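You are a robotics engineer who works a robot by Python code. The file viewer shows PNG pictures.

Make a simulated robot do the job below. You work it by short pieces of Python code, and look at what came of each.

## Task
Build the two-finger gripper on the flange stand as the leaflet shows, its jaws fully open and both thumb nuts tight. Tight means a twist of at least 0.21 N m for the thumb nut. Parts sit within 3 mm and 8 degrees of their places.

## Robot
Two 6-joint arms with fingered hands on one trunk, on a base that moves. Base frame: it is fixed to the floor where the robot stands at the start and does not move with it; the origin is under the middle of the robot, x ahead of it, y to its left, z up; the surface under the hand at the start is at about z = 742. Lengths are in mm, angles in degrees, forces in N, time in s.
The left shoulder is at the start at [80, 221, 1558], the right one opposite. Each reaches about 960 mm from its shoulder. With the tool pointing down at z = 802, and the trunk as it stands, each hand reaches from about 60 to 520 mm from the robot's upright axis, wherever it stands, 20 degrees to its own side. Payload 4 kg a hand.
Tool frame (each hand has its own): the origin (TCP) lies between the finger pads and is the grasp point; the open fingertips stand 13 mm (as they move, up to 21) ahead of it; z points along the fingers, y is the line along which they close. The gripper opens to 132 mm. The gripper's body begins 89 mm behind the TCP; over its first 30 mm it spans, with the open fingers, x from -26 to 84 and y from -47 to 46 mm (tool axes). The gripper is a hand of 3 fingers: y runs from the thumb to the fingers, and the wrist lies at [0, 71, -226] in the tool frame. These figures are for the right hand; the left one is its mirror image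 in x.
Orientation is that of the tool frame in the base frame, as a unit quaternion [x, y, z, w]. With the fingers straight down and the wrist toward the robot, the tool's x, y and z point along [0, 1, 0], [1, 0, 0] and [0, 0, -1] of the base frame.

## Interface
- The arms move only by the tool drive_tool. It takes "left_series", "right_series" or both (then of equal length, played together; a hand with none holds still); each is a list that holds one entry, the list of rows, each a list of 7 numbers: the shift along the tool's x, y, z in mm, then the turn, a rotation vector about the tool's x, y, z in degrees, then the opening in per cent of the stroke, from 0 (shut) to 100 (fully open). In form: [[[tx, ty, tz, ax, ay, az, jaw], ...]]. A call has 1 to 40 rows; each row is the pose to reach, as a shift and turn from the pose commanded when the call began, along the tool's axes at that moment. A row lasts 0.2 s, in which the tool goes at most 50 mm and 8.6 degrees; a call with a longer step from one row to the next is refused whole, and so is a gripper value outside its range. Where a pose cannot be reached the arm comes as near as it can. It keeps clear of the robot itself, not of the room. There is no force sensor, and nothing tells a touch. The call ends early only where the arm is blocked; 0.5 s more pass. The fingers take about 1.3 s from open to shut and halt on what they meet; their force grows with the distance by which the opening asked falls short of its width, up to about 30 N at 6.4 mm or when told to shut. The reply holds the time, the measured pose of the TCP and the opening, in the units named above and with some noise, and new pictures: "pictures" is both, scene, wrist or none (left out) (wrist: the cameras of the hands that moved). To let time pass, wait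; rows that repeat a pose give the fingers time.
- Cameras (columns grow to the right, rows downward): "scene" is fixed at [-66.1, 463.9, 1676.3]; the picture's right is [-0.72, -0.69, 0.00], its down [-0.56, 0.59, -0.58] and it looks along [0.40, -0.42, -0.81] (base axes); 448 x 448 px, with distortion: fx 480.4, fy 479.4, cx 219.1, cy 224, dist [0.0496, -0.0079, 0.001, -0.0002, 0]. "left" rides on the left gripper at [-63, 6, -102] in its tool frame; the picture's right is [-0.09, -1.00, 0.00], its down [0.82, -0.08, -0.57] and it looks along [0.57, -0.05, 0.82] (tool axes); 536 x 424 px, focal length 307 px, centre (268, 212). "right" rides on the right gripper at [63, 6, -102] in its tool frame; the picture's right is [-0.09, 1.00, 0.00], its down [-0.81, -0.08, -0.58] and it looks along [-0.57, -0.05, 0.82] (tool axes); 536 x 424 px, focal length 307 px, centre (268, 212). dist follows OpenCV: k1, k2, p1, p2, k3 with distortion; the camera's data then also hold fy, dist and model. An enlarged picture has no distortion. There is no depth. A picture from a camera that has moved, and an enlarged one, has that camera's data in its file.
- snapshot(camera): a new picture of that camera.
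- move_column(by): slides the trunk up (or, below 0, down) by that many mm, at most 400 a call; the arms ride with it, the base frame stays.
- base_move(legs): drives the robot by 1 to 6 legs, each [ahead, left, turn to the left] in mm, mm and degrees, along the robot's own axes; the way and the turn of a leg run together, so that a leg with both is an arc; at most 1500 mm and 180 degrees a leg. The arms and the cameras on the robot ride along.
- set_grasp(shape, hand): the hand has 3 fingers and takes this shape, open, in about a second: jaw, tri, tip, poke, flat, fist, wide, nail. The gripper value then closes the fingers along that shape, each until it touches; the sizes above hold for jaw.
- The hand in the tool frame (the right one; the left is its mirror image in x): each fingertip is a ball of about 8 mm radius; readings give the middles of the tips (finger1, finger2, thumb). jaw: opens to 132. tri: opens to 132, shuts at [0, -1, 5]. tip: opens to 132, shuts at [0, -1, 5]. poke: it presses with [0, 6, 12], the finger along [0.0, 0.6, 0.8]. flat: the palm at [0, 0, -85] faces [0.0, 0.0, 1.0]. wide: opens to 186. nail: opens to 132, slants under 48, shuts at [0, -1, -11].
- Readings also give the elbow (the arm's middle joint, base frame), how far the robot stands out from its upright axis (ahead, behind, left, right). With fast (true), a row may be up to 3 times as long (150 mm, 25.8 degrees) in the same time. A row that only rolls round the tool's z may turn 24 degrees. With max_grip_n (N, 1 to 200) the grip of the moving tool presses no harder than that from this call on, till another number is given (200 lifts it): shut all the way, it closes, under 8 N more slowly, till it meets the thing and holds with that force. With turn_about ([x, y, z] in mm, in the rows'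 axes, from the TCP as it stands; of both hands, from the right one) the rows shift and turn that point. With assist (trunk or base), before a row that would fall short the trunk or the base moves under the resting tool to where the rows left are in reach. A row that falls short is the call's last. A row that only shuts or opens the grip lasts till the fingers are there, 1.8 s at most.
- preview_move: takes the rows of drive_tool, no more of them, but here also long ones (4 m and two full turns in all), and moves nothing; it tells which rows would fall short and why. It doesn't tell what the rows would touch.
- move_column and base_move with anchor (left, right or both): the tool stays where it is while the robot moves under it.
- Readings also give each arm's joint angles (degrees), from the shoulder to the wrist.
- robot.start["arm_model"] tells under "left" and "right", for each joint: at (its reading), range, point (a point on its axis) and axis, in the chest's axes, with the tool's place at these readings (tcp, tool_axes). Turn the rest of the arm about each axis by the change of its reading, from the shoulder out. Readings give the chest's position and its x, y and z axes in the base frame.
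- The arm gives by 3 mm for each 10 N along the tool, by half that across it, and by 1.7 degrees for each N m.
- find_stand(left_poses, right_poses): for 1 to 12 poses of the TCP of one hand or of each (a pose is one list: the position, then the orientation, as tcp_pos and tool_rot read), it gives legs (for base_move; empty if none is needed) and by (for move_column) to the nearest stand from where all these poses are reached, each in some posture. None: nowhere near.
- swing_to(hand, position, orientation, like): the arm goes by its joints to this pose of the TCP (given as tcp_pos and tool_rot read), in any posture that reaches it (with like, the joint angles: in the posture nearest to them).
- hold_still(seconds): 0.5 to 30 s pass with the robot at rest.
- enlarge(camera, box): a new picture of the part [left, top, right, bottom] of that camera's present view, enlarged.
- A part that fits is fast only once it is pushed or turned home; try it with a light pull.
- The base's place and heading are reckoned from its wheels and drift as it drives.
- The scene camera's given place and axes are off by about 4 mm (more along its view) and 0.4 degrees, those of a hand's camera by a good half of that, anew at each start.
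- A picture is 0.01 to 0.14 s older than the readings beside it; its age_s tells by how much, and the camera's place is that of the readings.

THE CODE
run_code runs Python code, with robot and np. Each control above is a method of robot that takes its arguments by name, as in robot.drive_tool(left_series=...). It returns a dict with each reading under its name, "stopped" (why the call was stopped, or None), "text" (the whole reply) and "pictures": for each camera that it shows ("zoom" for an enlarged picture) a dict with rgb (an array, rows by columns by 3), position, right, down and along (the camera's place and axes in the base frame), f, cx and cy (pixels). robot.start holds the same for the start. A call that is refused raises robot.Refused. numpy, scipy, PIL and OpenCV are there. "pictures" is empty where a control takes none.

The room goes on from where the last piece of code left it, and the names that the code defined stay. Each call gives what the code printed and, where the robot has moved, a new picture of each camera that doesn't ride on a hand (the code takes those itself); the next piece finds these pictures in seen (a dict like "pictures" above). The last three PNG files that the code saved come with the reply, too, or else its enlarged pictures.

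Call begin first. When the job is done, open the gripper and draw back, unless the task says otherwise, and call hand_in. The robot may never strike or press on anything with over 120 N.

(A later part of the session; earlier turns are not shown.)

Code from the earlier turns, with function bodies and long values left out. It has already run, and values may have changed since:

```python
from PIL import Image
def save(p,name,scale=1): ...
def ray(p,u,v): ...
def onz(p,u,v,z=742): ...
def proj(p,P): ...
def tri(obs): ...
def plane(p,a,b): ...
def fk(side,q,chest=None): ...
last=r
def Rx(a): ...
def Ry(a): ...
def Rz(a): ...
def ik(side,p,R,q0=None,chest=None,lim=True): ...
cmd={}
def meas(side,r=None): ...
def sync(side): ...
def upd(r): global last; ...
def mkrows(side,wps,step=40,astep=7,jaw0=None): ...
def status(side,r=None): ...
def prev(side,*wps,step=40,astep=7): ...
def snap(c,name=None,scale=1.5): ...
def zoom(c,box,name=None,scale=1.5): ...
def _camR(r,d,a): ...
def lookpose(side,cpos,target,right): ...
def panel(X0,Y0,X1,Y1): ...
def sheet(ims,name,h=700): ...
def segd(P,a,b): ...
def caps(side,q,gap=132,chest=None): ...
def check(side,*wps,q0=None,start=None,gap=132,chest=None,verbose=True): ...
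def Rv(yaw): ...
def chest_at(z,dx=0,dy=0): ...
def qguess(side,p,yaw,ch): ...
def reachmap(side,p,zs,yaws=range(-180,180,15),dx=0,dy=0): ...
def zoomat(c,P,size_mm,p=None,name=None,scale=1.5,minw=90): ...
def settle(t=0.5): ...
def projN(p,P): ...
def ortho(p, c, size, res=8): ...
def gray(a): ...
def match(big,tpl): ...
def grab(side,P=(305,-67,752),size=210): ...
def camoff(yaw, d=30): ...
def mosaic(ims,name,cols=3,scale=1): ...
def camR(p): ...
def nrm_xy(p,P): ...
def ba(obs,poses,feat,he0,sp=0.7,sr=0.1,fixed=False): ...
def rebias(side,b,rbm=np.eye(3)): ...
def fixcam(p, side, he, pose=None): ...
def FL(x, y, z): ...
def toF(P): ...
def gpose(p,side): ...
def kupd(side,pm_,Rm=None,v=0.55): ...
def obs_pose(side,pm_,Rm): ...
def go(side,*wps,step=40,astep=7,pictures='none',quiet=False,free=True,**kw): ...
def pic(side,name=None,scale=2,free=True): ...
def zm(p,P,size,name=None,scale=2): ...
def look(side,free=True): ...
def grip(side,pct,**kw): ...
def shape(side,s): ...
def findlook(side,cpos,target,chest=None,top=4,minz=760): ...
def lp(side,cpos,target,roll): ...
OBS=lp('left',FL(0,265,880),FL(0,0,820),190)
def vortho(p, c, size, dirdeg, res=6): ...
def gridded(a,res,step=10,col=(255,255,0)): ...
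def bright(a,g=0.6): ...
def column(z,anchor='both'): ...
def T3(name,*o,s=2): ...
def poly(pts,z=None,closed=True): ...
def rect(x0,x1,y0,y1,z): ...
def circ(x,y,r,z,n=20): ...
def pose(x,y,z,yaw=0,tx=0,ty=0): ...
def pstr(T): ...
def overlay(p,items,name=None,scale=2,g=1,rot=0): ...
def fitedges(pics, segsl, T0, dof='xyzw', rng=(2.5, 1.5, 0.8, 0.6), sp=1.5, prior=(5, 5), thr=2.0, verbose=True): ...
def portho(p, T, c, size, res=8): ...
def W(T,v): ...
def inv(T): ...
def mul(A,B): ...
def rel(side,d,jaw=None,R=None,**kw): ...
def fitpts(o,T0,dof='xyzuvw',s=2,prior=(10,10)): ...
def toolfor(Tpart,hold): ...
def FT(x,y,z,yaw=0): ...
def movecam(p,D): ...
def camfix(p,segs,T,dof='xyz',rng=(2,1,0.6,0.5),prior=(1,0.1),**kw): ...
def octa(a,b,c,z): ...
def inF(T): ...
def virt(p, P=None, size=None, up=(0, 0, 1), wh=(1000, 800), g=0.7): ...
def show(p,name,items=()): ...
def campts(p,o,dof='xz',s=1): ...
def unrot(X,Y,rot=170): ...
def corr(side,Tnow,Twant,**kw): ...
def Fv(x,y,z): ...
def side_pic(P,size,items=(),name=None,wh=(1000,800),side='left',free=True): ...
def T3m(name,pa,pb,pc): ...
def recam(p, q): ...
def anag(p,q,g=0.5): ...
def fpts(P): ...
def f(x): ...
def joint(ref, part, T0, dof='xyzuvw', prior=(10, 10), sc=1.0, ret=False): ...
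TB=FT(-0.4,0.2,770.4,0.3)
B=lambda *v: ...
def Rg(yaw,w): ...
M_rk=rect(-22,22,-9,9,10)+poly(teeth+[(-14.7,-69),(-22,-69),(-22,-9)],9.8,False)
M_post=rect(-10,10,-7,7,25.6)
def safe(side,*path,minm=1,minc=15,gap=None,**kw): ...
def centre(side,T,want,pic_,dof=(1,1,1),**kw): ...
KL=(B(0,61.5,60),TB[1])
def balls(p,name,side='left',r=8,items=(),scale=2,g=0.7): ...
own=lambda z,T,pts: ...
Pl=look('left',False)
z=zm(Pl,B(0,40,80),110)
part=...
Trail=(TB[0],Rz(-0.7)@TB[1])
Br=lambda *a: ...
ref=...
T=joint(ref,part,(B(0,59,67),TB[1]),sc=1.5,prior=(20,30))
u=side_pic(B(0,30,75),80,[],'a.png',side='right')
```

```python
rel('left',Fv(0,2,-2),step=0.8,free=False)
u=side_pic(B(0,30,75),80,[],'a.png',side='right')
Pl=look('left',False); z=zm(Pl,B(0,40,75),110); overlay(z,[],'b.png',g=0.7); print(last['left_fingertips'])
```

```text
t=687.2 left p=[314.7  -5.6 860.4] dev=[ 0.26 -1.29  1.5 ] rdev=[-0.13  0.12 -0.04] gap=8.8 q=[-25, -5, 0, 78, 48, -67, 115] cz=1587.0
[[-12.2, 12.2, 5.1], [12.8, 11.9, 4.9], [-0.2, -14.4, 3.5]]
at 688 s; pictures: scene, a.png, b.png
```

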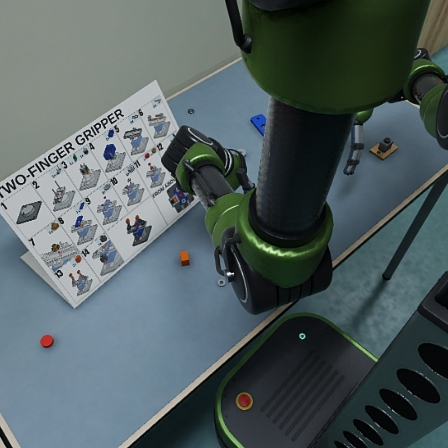

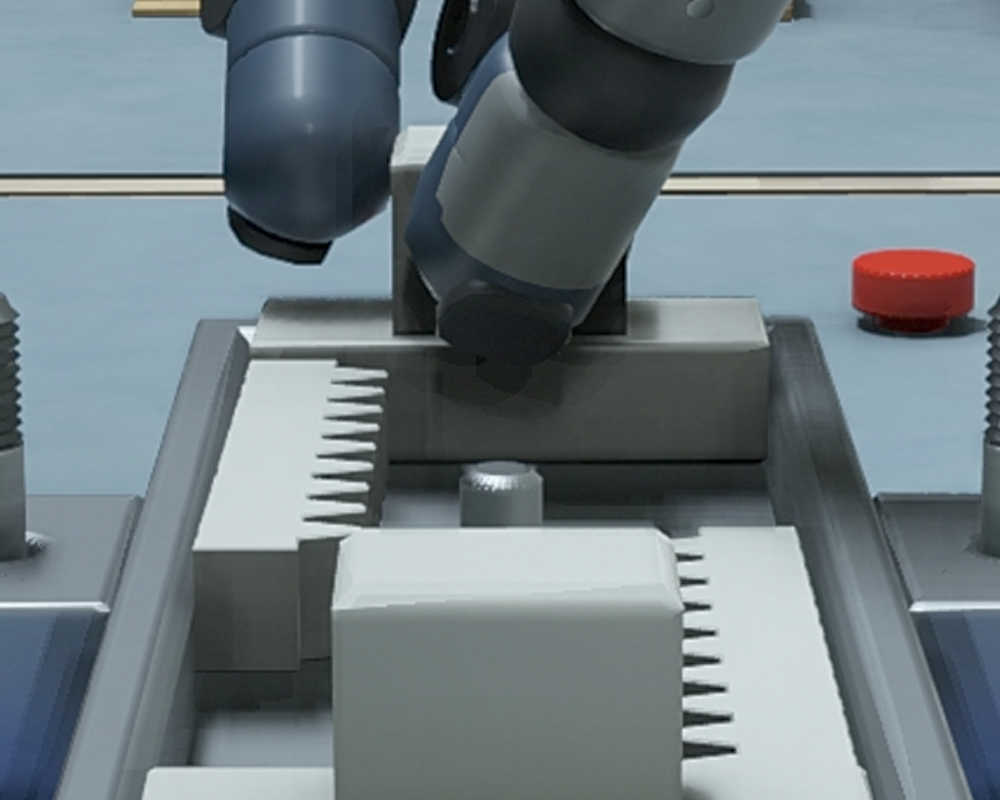

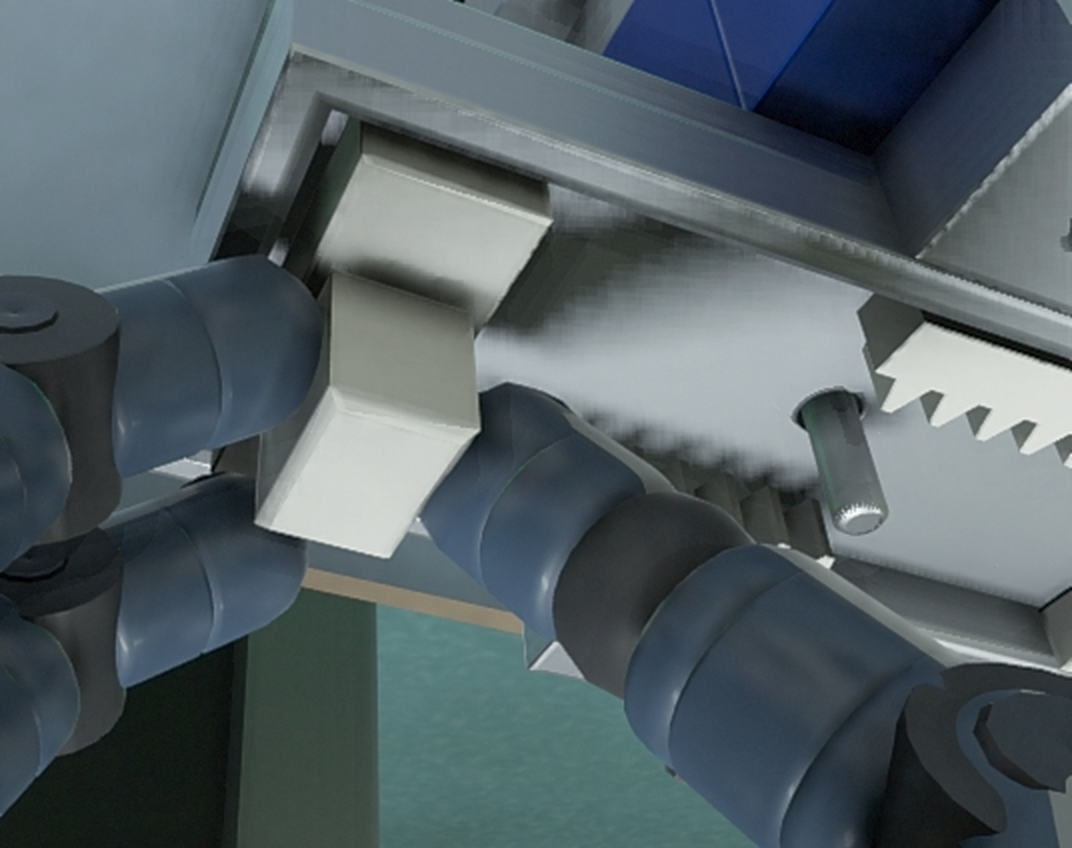

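```python
rel('left',Fv(0,0,0.7),free=False,quiet=True)
grip('left',14); grip('left',22)
rel('left',Fv(0,0,35),step=6,free=False)
go('left',(B(0,55,128),Rv(85)),step=10,astep=5)
u=side_pic(B(0,30,75),80,[],'a.png',side='right')
Pl=look('left'); z=zm(Pl,B(0,40,70),100); overlay(z,[(M_rk,KL)],'b.png',g=0.7)
```

```text
grip 14 gap 18.5 [[-11.6, 17.0, 4.8], [11.5, 16.8, 5.2], [-1.0, -19.3, 4.1]] 
 grip 22 gap 28.2 [[-11.8, 22.5, 4.9], [12.5, 21.9, 5.3], [-0.3, -24.0, 4.2]] 
t=692.0 left p=[314.9  -4.9 896.6] dev=[ 0.46 -0.59  2.  ] rdev=[-0.11  0.01  0.08] gap=28.2 q=[-25, -7, 0, 86, 46, -71, 120] cz=1587.0
t=693.4 left p=[317.4 -10.  900.7] dev=[ 2.01 -0.45  2.3 ] rdev=[ 0.    0.11 -0.16] gap=28.2 q=[-34, -12, 0, 94, 38, -66, 107] cz=1586.9
at 694 s; pictures: scene, a.png, b.png
```

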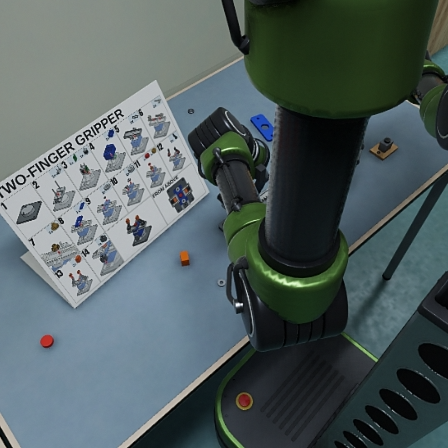

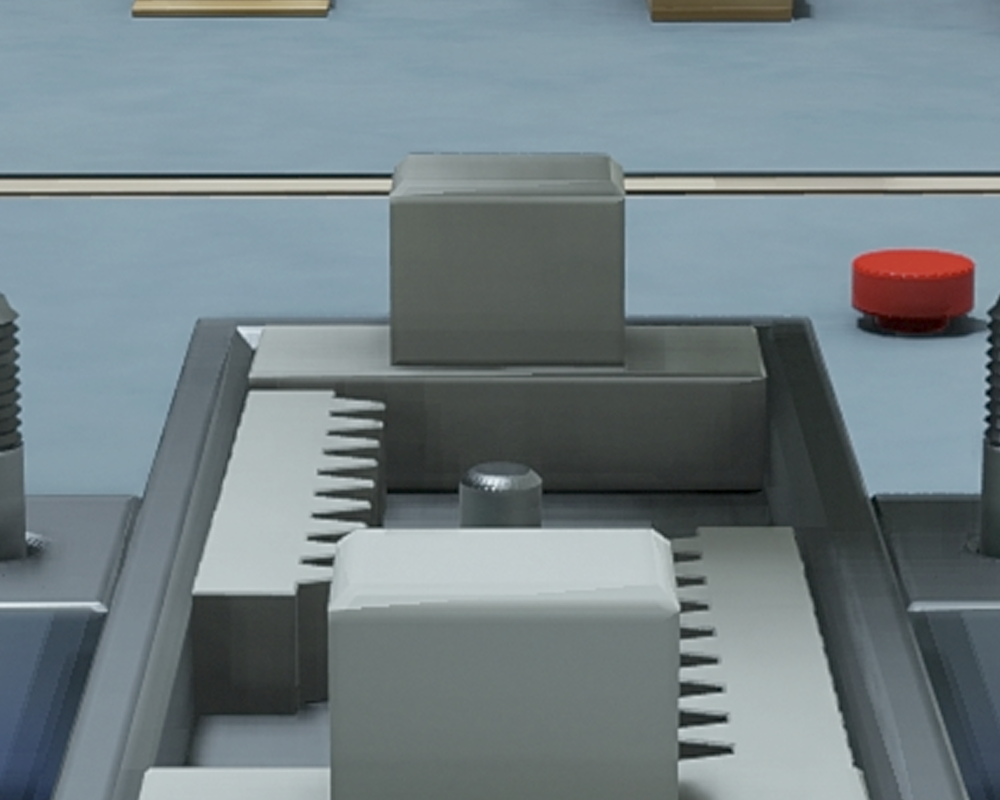

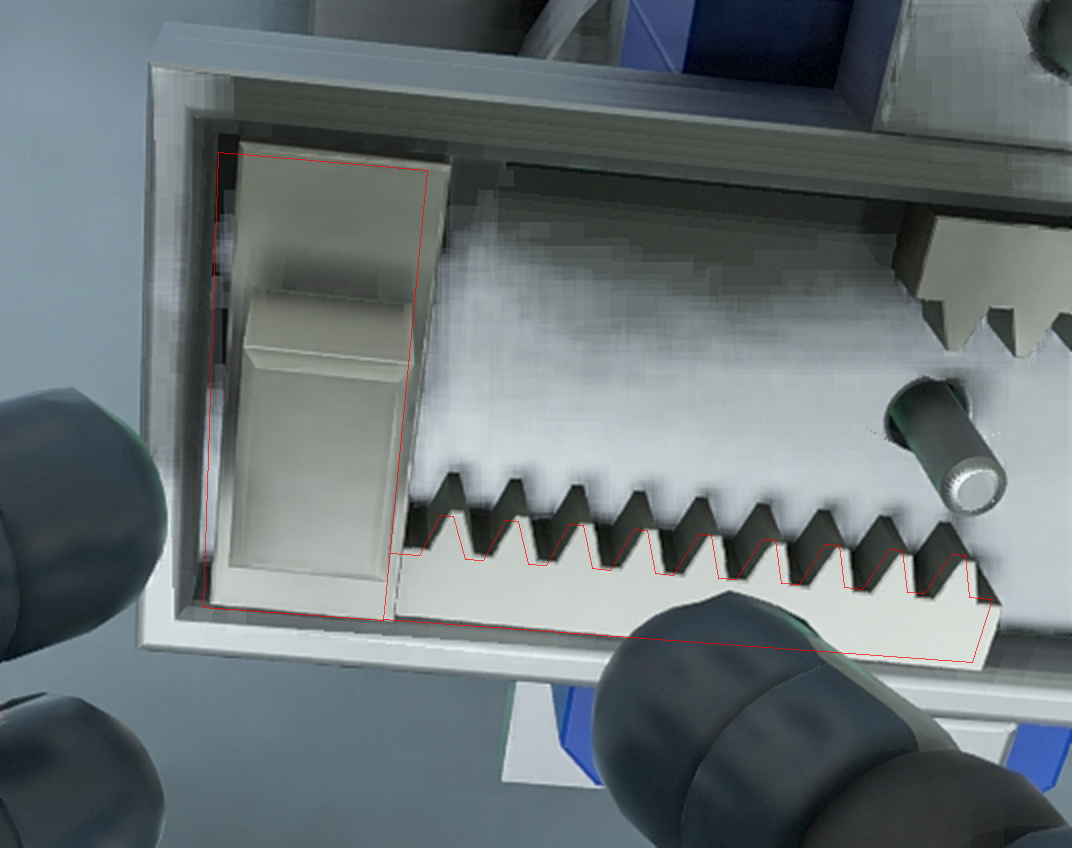

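```python
T=fitedges([z],M_rk+M_post,(B(0.5,60,60),Rz(-1)@TB[1]),dof='xyw'); print(inF(T))
go('left',(W(T,(0,3,28)),Rv(84)),step=10)
Pl=look('left'); z=zm(Pl,B(0,45,75),90)
T=fitedges([z],M_rk+M_post,T,dof='xyzw'); e=mul(inv(T),Pl['tool'])[0]; print(e,last['left_fingertips'])
balls(z,'b.png',items=[(M_rk,T),(M_post,T)])
```

```text
fit [316.63  -4.36 830.4 ] yaw -5.91 tilt(x,y) -0.00,0.00 inliers ['83%']
F: [  0.1   60.48 830.4 ] yaw -0.95 tilt(x,y) -0.00,0.00
t=695.9 left p=[317.4  -2.4 857.8] dev=[ 0.47 -1.03 -0.6 ] rdev=[ 0.34 -0.13  0.27] gap=28.2 q=[-32, -11, 0, 86, 40, -61, 101] cz=1587.0
fit [317.53  -3.73 830.37] yaw -5.83 tilt(x,y) -0.00,0.00 inliers ['68%']
[-0.48  1.65 27.73] [[-11.8, 22.5, 4.9], [12.5, 21.9, 5.3], [-0.3, -24.0, 4.2]]
at 696 s; pictures: scene, b.png
```

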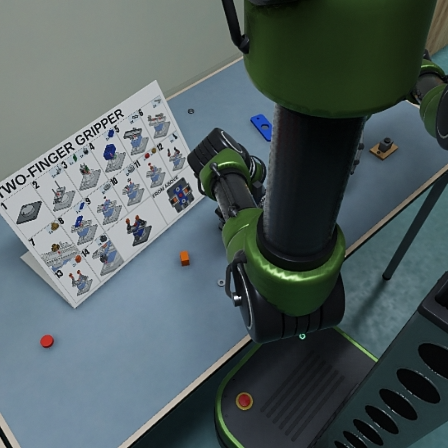

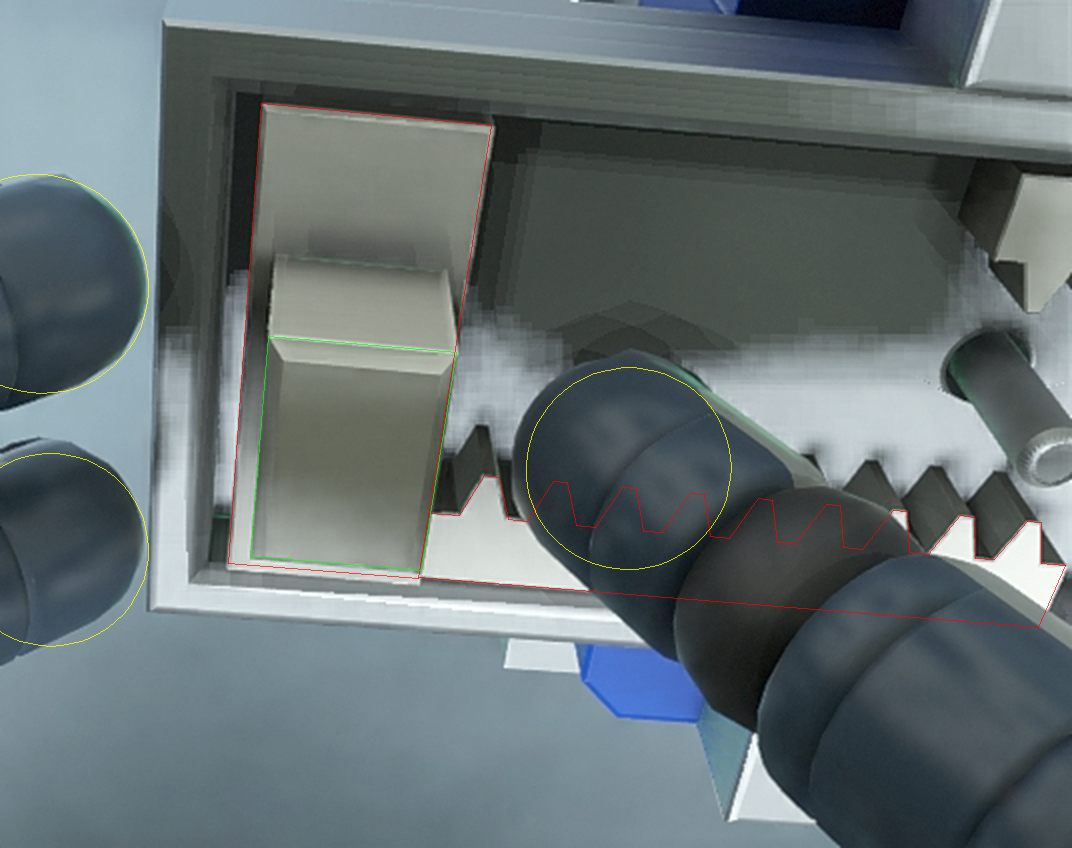

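```python
rel('left',Fv(0.2,8.3,0),step=1.2,free=False)
Pl=look('left',False); z=zm(Pl,B(0,45,75),90); overlay(z,[],'b.png',g=0.7)
u=side_pic(B(0,30,75),80,[],'a.png',side='right')
```

```text
t=698.1 left p=[316.7   5.  858.7] dev=[-1.44 -1.22  0.6 ] rdev=[ 0.24 -0.12  0.18] gap=28.3 q=[-31, -11, 0, 86, 41, -62, 100] cz=1587.0
at 699 s; pictures: scene, b.png, a.png
```

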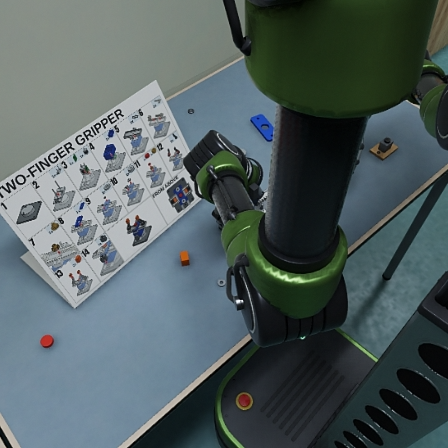

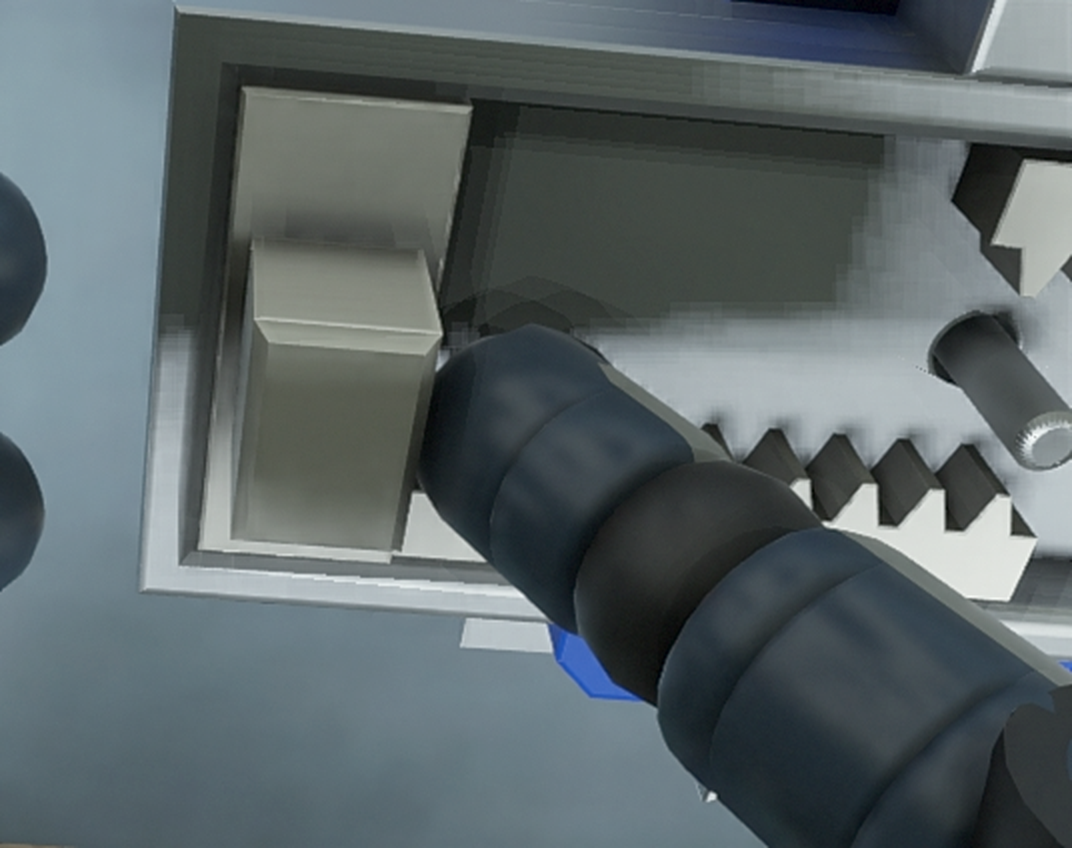

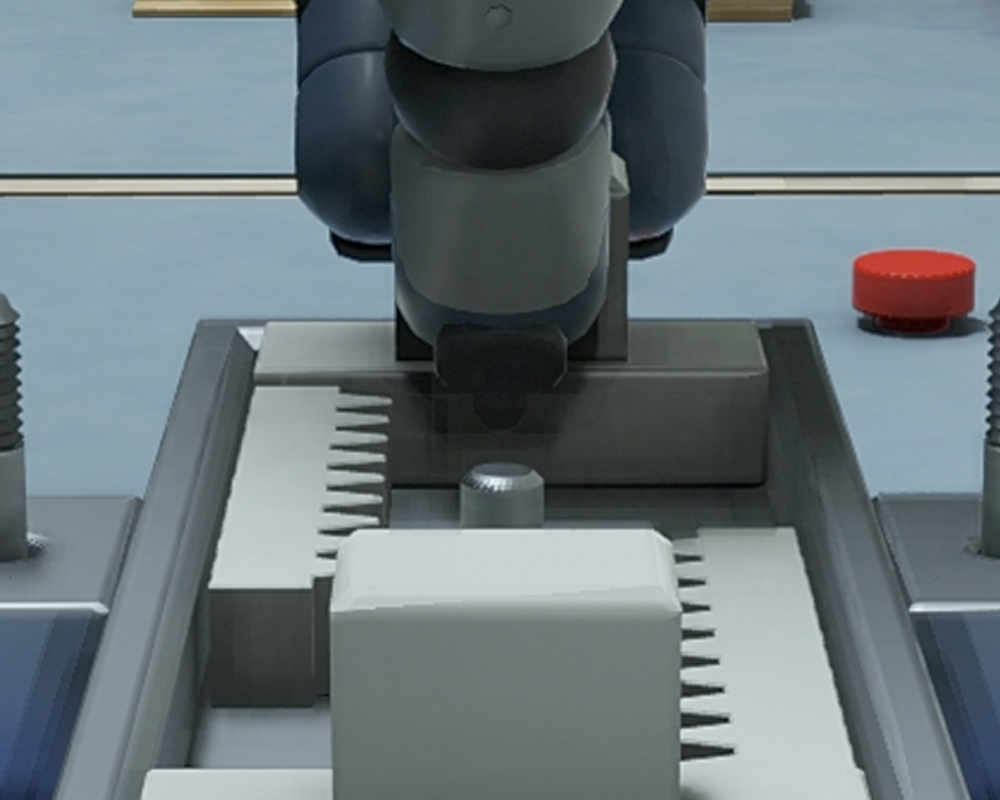

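```python
rel('left',Fv(0,-6,0),step=3,free=False,quiet=True)
rel('left',Fv(0,0,40),step=10,free=False,quiet=True)
grip('left',60)
pp,RR_=lookpose('left',B(0,0,235),B(0,0,70),Fv(0,-1,0))
print(pp, RR_[:,2]); check('left',(pp,RR_))
pp2=B(-60,-4,135)
safe('left',(pp2,Rv(85)))
Pl=look('left'); z=zm(Pl,B(0,0,69),70); 
im=portho(z,TB,(0,0,69),64,res=14); Image.fromarray(gridded(bright(im,0.7),14,5)).save('a.png'); print(inF((z['position'],np.eye(3)))); save(Pl,'b.png',2)
```

```text
grip 60 gap 79.6 [[-12.7, 46.9, 4.7], [12.1, 47.4, 5.7], [0.1, -48.1, 5.0]] 
[317.09 -65.33 885.53] [ 0.57 -0.05 -0.82]
  wp [317.09 -65.33 885.53] q [-59, -17, 0, 89, 9, -24, 120] margin 48 leaf 176 err 0.0
t=703.2 left p=[248.4 -64.1 905.3] dev=[-2.39 -0.62 -0.1 ] rdev=[-0.11  0.12 -0.04] gap=79.6 q=[-51, -15, 0, 97, 33, -56, 124] cz=1586.9
F: [   3.01    1.7  1007.41] yaw 4.96 tilt(x,y) -0.00,0.00
at 704 s; pictures: scene, a.png, b.png
```

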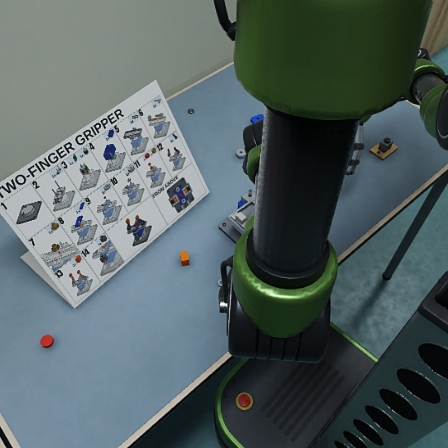

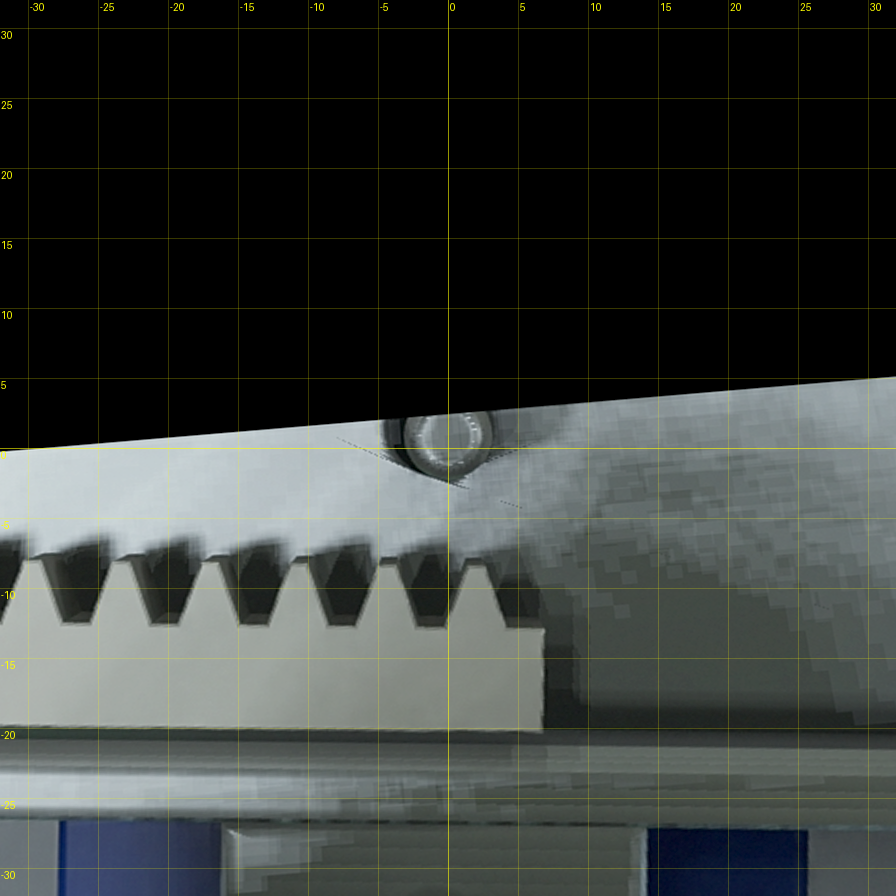

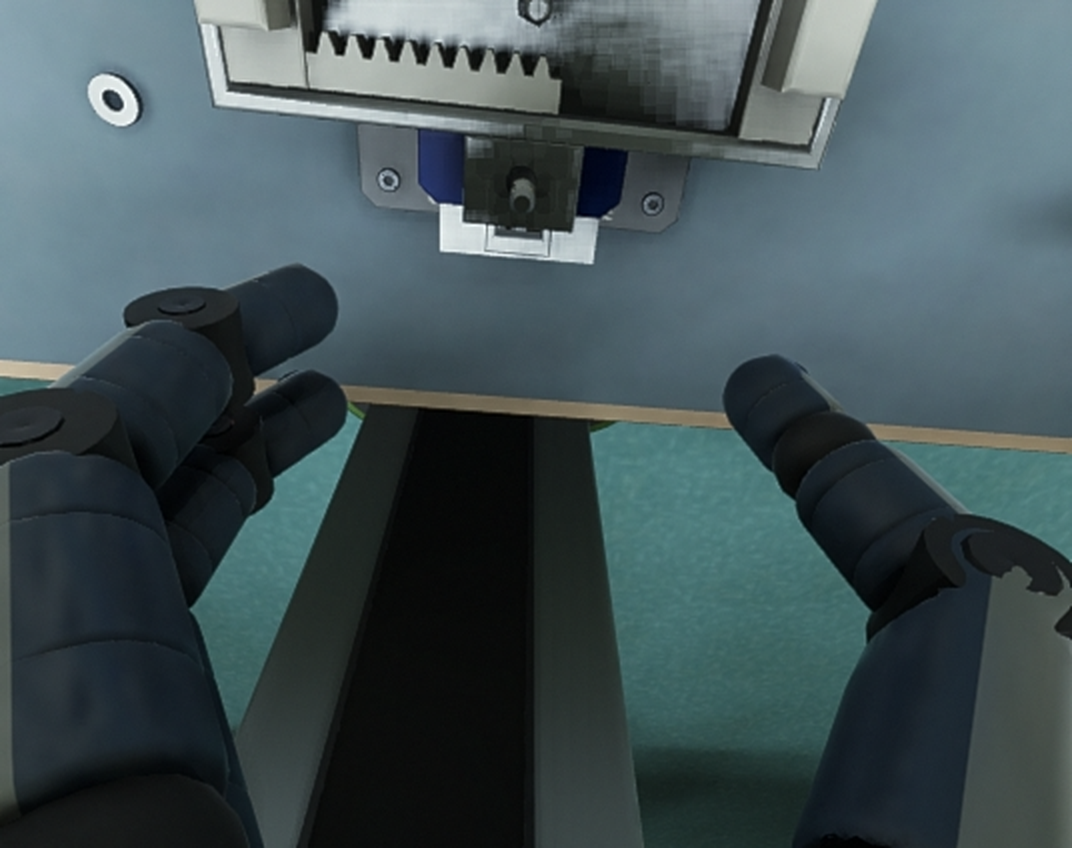

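```python
pp,RR_=lookpose('left',B(0,0,245),B(-25,0,70),Fv(0,-1,0))
print(pp); safe('left',(pp,RR_,100))
Pl=look('left'); z=zm(Pl,B(0,0,69),70); 
im=portho(z,TB,(0,0,69),64,res=14); Image.fromarray(gridded(bright(im,0.7),14,5)).save('a.png'); print(inF((z['position'],np.eye(3)))); save(Pl,'b.png',2)
```

```text
[300.13 -63.95 895.85]
t=704.9 left p=[300.4 -62.6 897. ] dev=[0.27 1.35 1.15] rdev=[ 0.09 -0.06  0.  ] gap=129.7 q=[-58, -18, 0, 95, 17, -33, 117] cz=1587.0
F: [   0.34    1.31 1016.98] yaw 4.96 tilt(x,y) -0.00,0.00
at 705 s; pictures: scene, a.png, b.png
```

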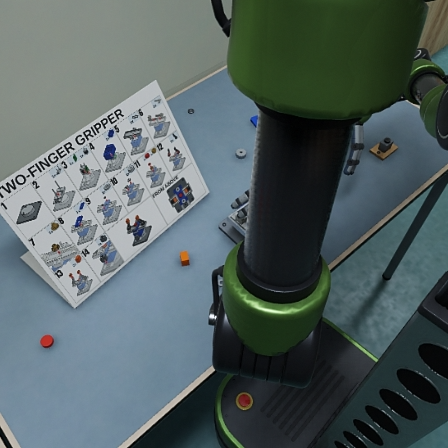

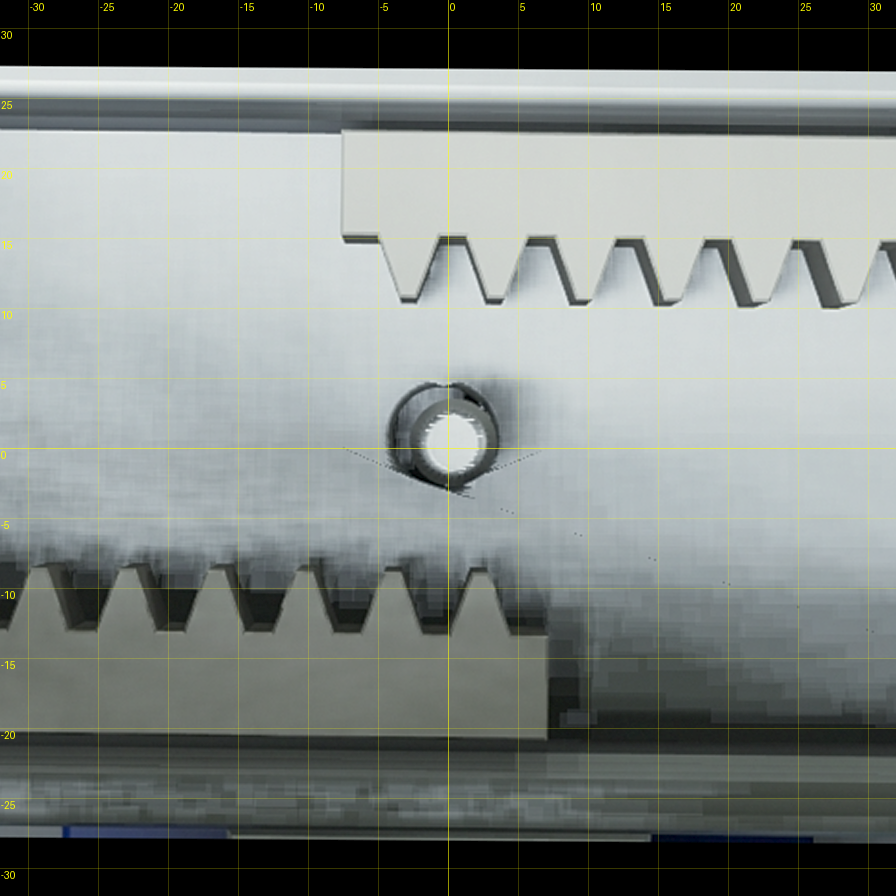

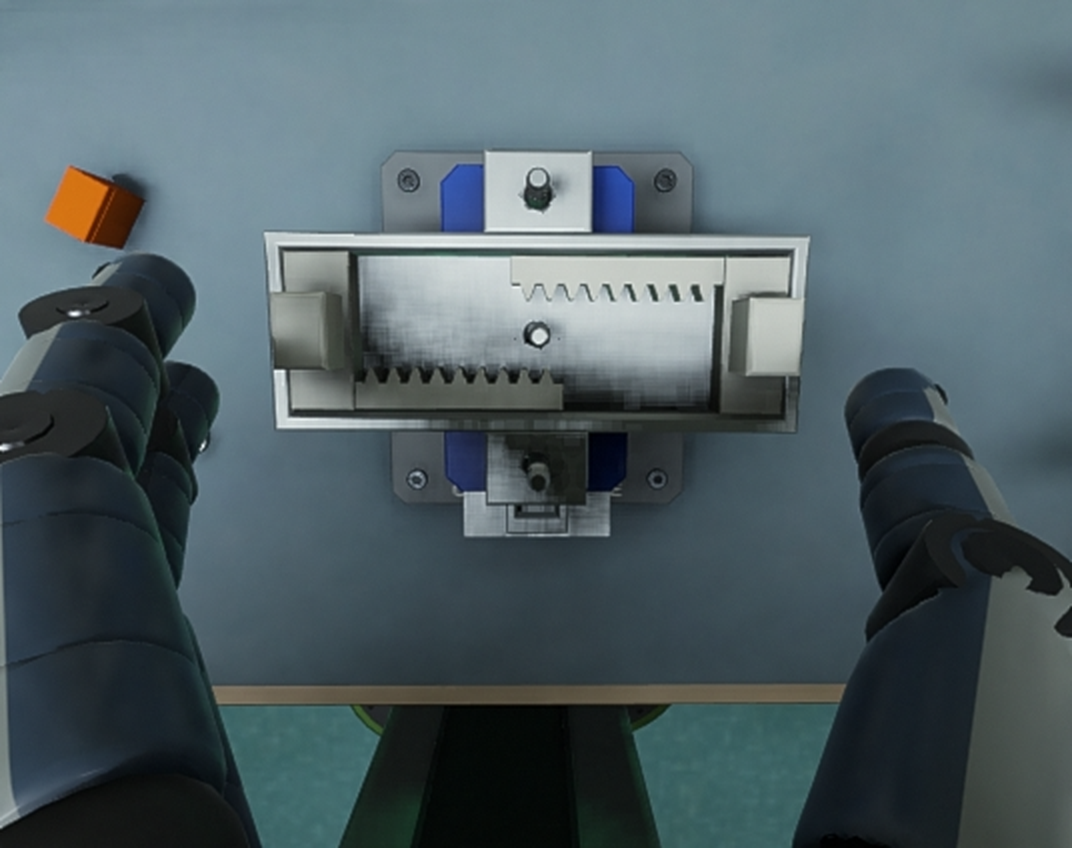

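```python
safe('left',(B(0,60,140),Rv(85)),(B(0,96,135),Rv(85)),(B(0,96,100),Rv(85)),step=20)
print(last['left_fingertips'])
u=side_pic(B(0,20,75),70,[],'a.png',side='right')
Pl=look('left'); balls(Pl,'b.png')
```

```text
t=707.4 left p=[317.7  30.8 871.5] dev=[-1.02 -0.52  1.1 ] rdev=[-0.01 -0.23 -0.27] gap=130.2 q=[-26, -14, 0, 91, 41, -66, 97] cz=1587.0
[[-11.9, 74.4, 4.5], [11.8, 73.8, 5.3], [-0.2, -75.1, 4.3]]
at 708 s; pictures: scene, a.png, b.png
```

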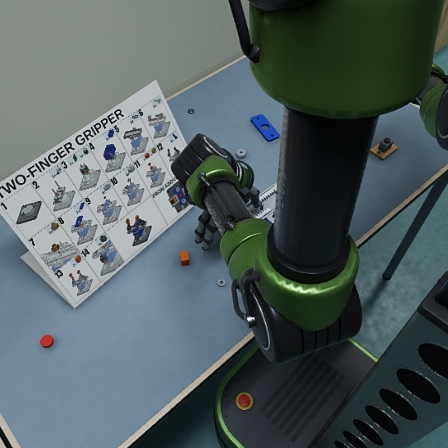

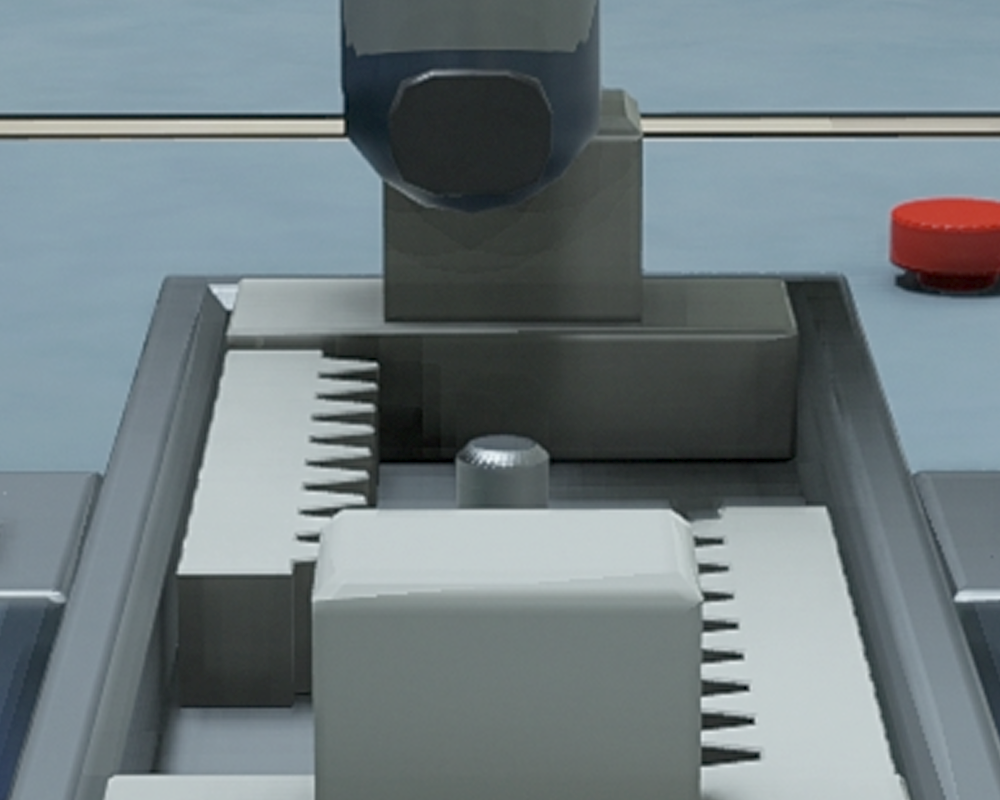

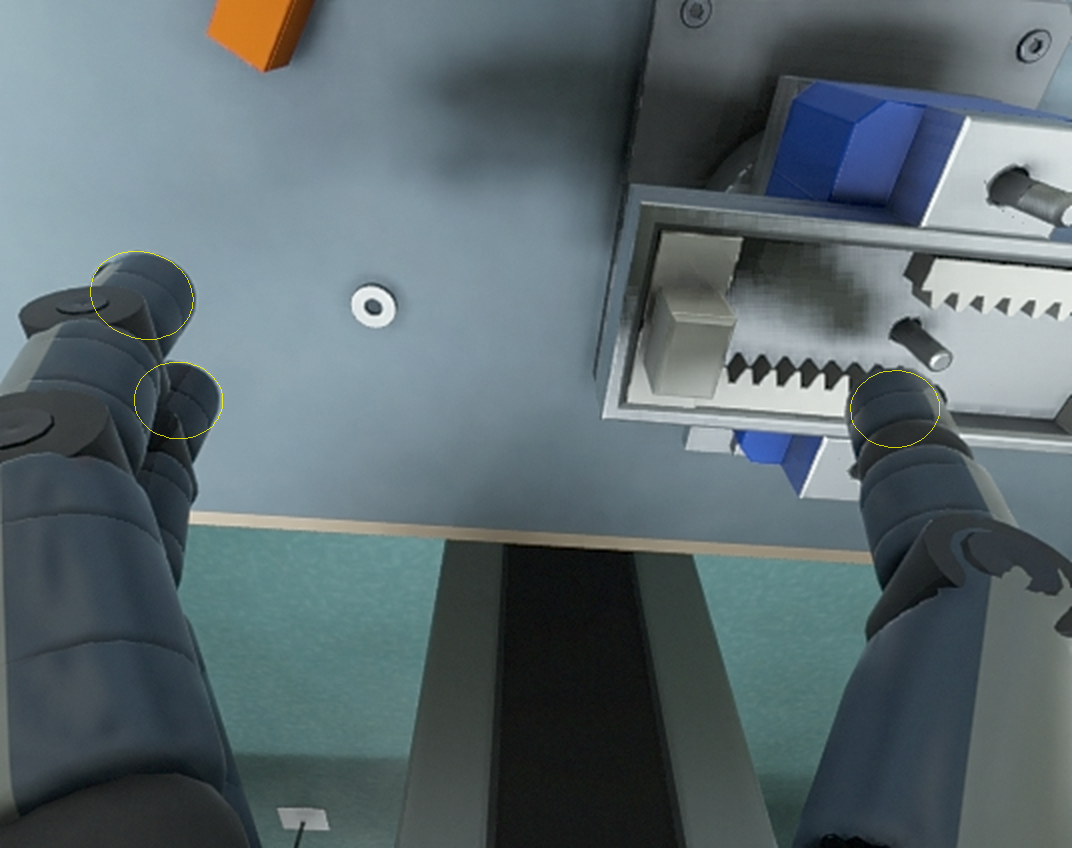

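```python
rel('left',Fv(4,2,-10),step=5,quiet=True)
rel('left',Fv(0,0,-14.5),step=3,free=False)
u=side_pic(B(0,20,75),70,[],'a.png',side='right')
Pl=look('left'); z=zm(Pl,B(0,15,70),80); balls(z,'b.png')
```

```text
t=710.6 left p=[323.3  32.1 846.7] dev=[ 1.63 -0.49 -0.16] rdev=[ 0.01 -0.15 -0.18] gap=130.2 q=[-25, -12, 0, 84, 42, -64, 93] cz=1587.0
at 712 s; pictures: scene, a.png, b.png
```

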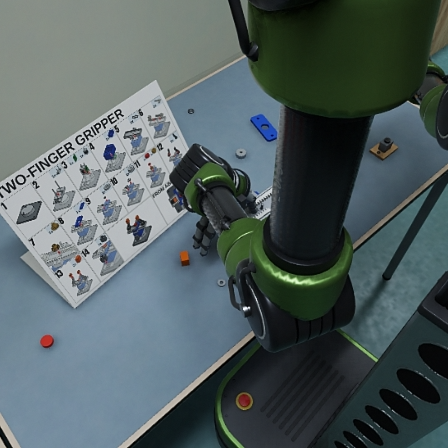

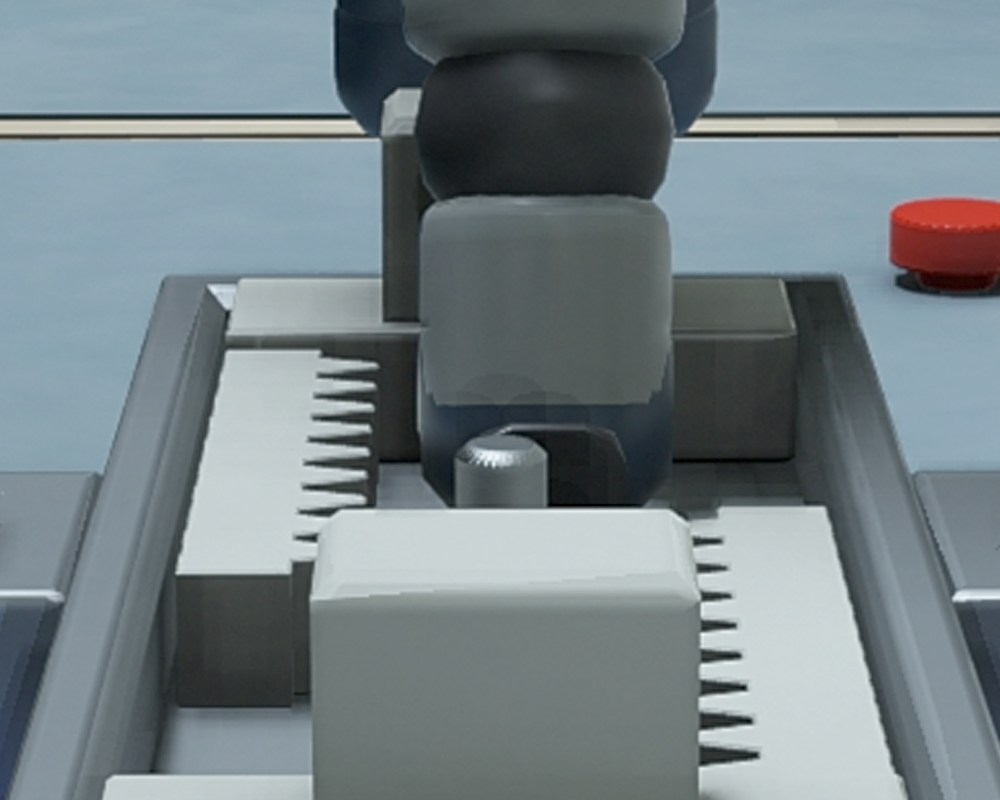

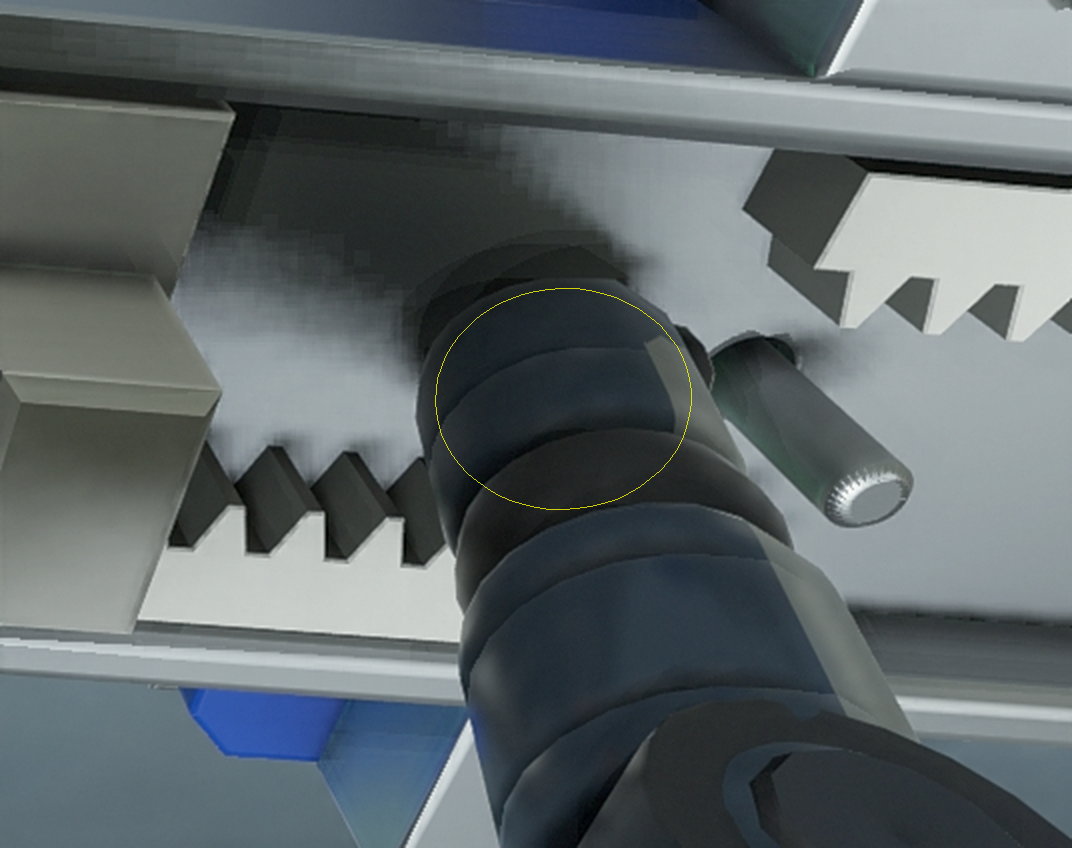

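```python
rel('left',Fv(-5.3,0,0),step=1,free=False)
u=side_pic(B(0,20,75),70,[],'a.png',side='right')
```

```text
t=712.9 left p=[317.   32.6 846.8] dev=[-0.01 -0.27  0.12] rdev=[ 0.03 -0.11 -0.14] gap=130.2 q=[-26, -13, 0, 85, 42, -63, 94] cz=1587.0
at 713 s; pictures: scene, a.png
```

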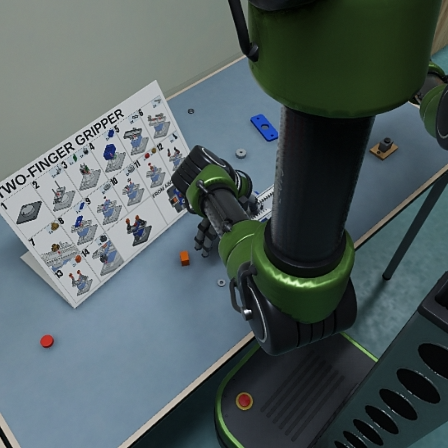

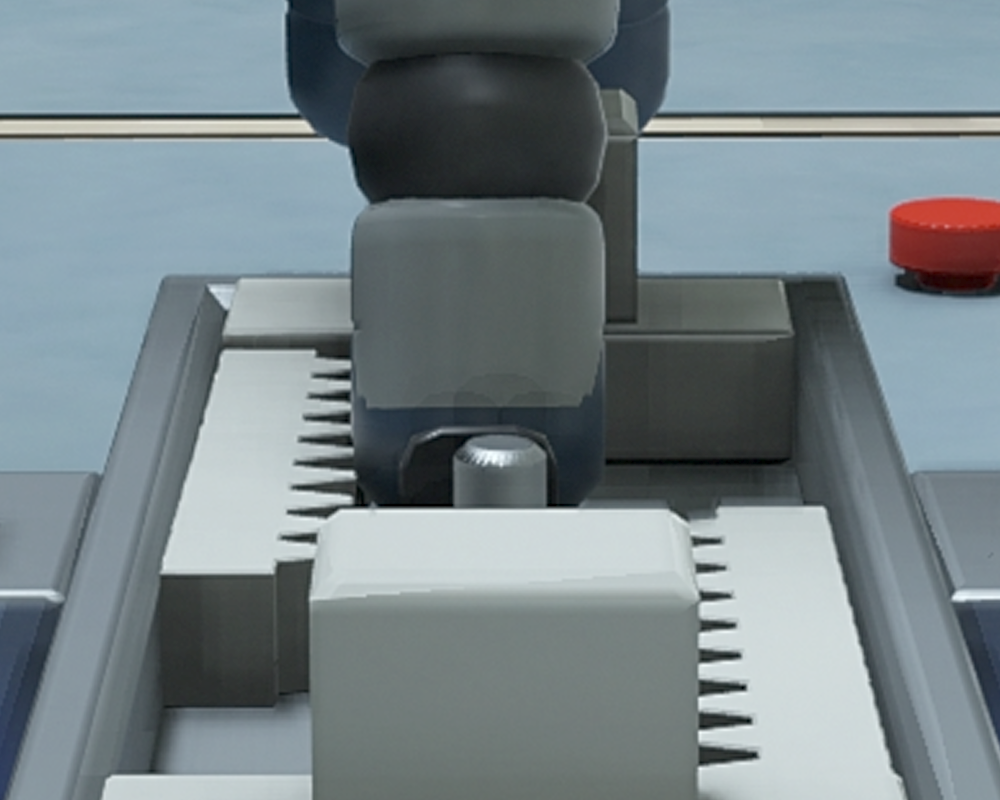

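```python
rel('left',Fv(3,0,0),step=2,free=False,quiet=True)
rel('left',Fv(0,0,55),step=10,free=False,quiet=True)
TOPL=lookpose('left',B(0,0,245),B(-25,0,70),Fv(0,-1,0))
safe('left',(B(0,30,140),Rv(85)),TOPL)
Pl=look('left'); z=zm(Pl,B(0,0,69),70); ZTOP=z
im=portho(z,TB,(0,0,69),64,res=14); Image.fromarray(gridded(bright(im,0.7),14,5)).save('a.png'); print(inF((z['position'],np.eye(3))))
reachmap('right',np.array([492,-470,770.]),[1585,1500,1420,1360])
```

```text
t=717.3 left p=[301.5 -63.9 895.3] dev=[ 1.37  0.05 -0.55] rdev=[0.45 0.13 0.08] gap=130.2 q=[-58, -18, 0, 94, 16, -34, 118] cz=1587.0
F: [   2.02    0.37 1015.79] yaw 4.96 tilt(x,y) -0.00,0.00
  z1585: |                     OO |
  z1500: |OOOOOO         OOOOOOOjO|
  z1420: |OOOOOOOOOjjjOOOOOOOOOOjO|
  z1360: |OOOOOOjjjjjjjjjOOOOOOOjO|
at 718 s; pictures: scene, a.png
```

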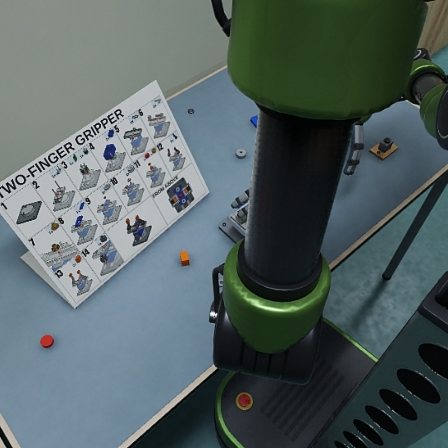

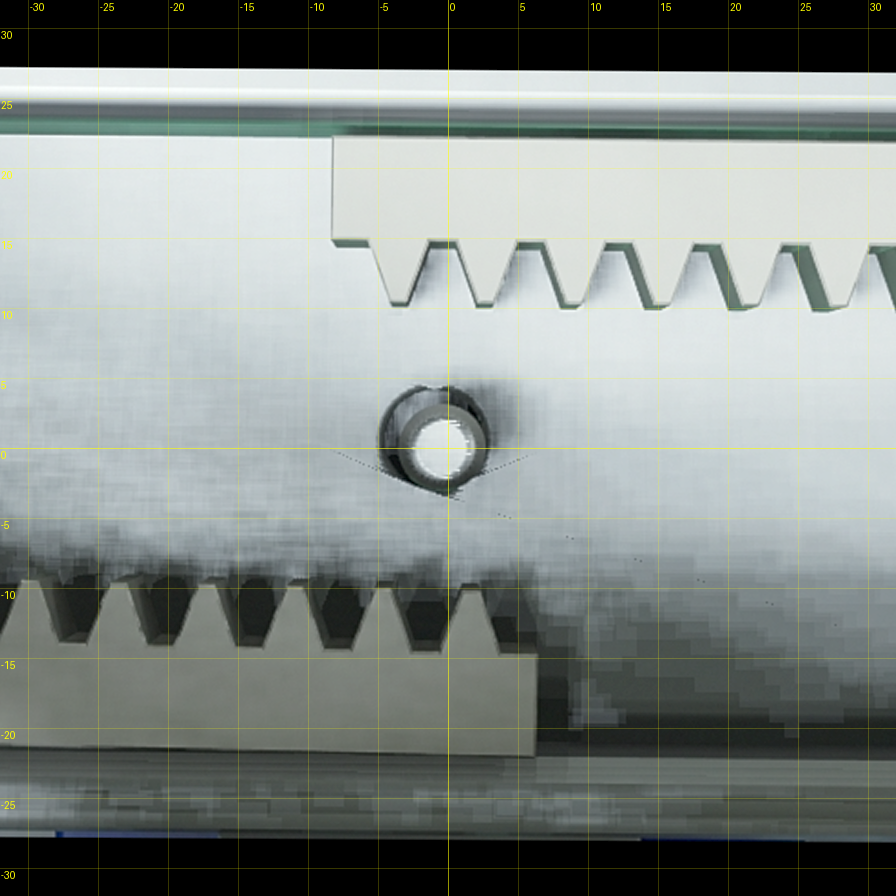

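```python
print(OBS)
safe('left',(B(0,40,160),Rv(85)),(B(0,180,160),Rv(85)))
o=check('left',(OBS[0]+[0,20,40],OBS[1]),OBS)
```

```text
(array([325.71,  84.13, 847.62]), array([[-0.29, -0.95,  0.04],
       [-0.71,  0.19, -0.68],
       [ 0.64, -0.23, -0.73]]))
t=720.0 left p=[321.4 114.2 929.8] dev=[-4.14 -0.84 -0.6 ] rdev=[0.   0.   0.07] gap=130.2 q=[-8, -19, 0, 105, 40, -84, 90] cz=1587.0
  wp [325.71 104.13 887.62] q [16, -23, 0, 85, 78, -55, 118] margin 33 leaf 130 err 0.0
  wp [325.71  84.13 847.62] q [10, -19, 0, 75, 87, -48, 110] margin 47 leaf 112 err 0.0
at 720 s; pictures: scene
```

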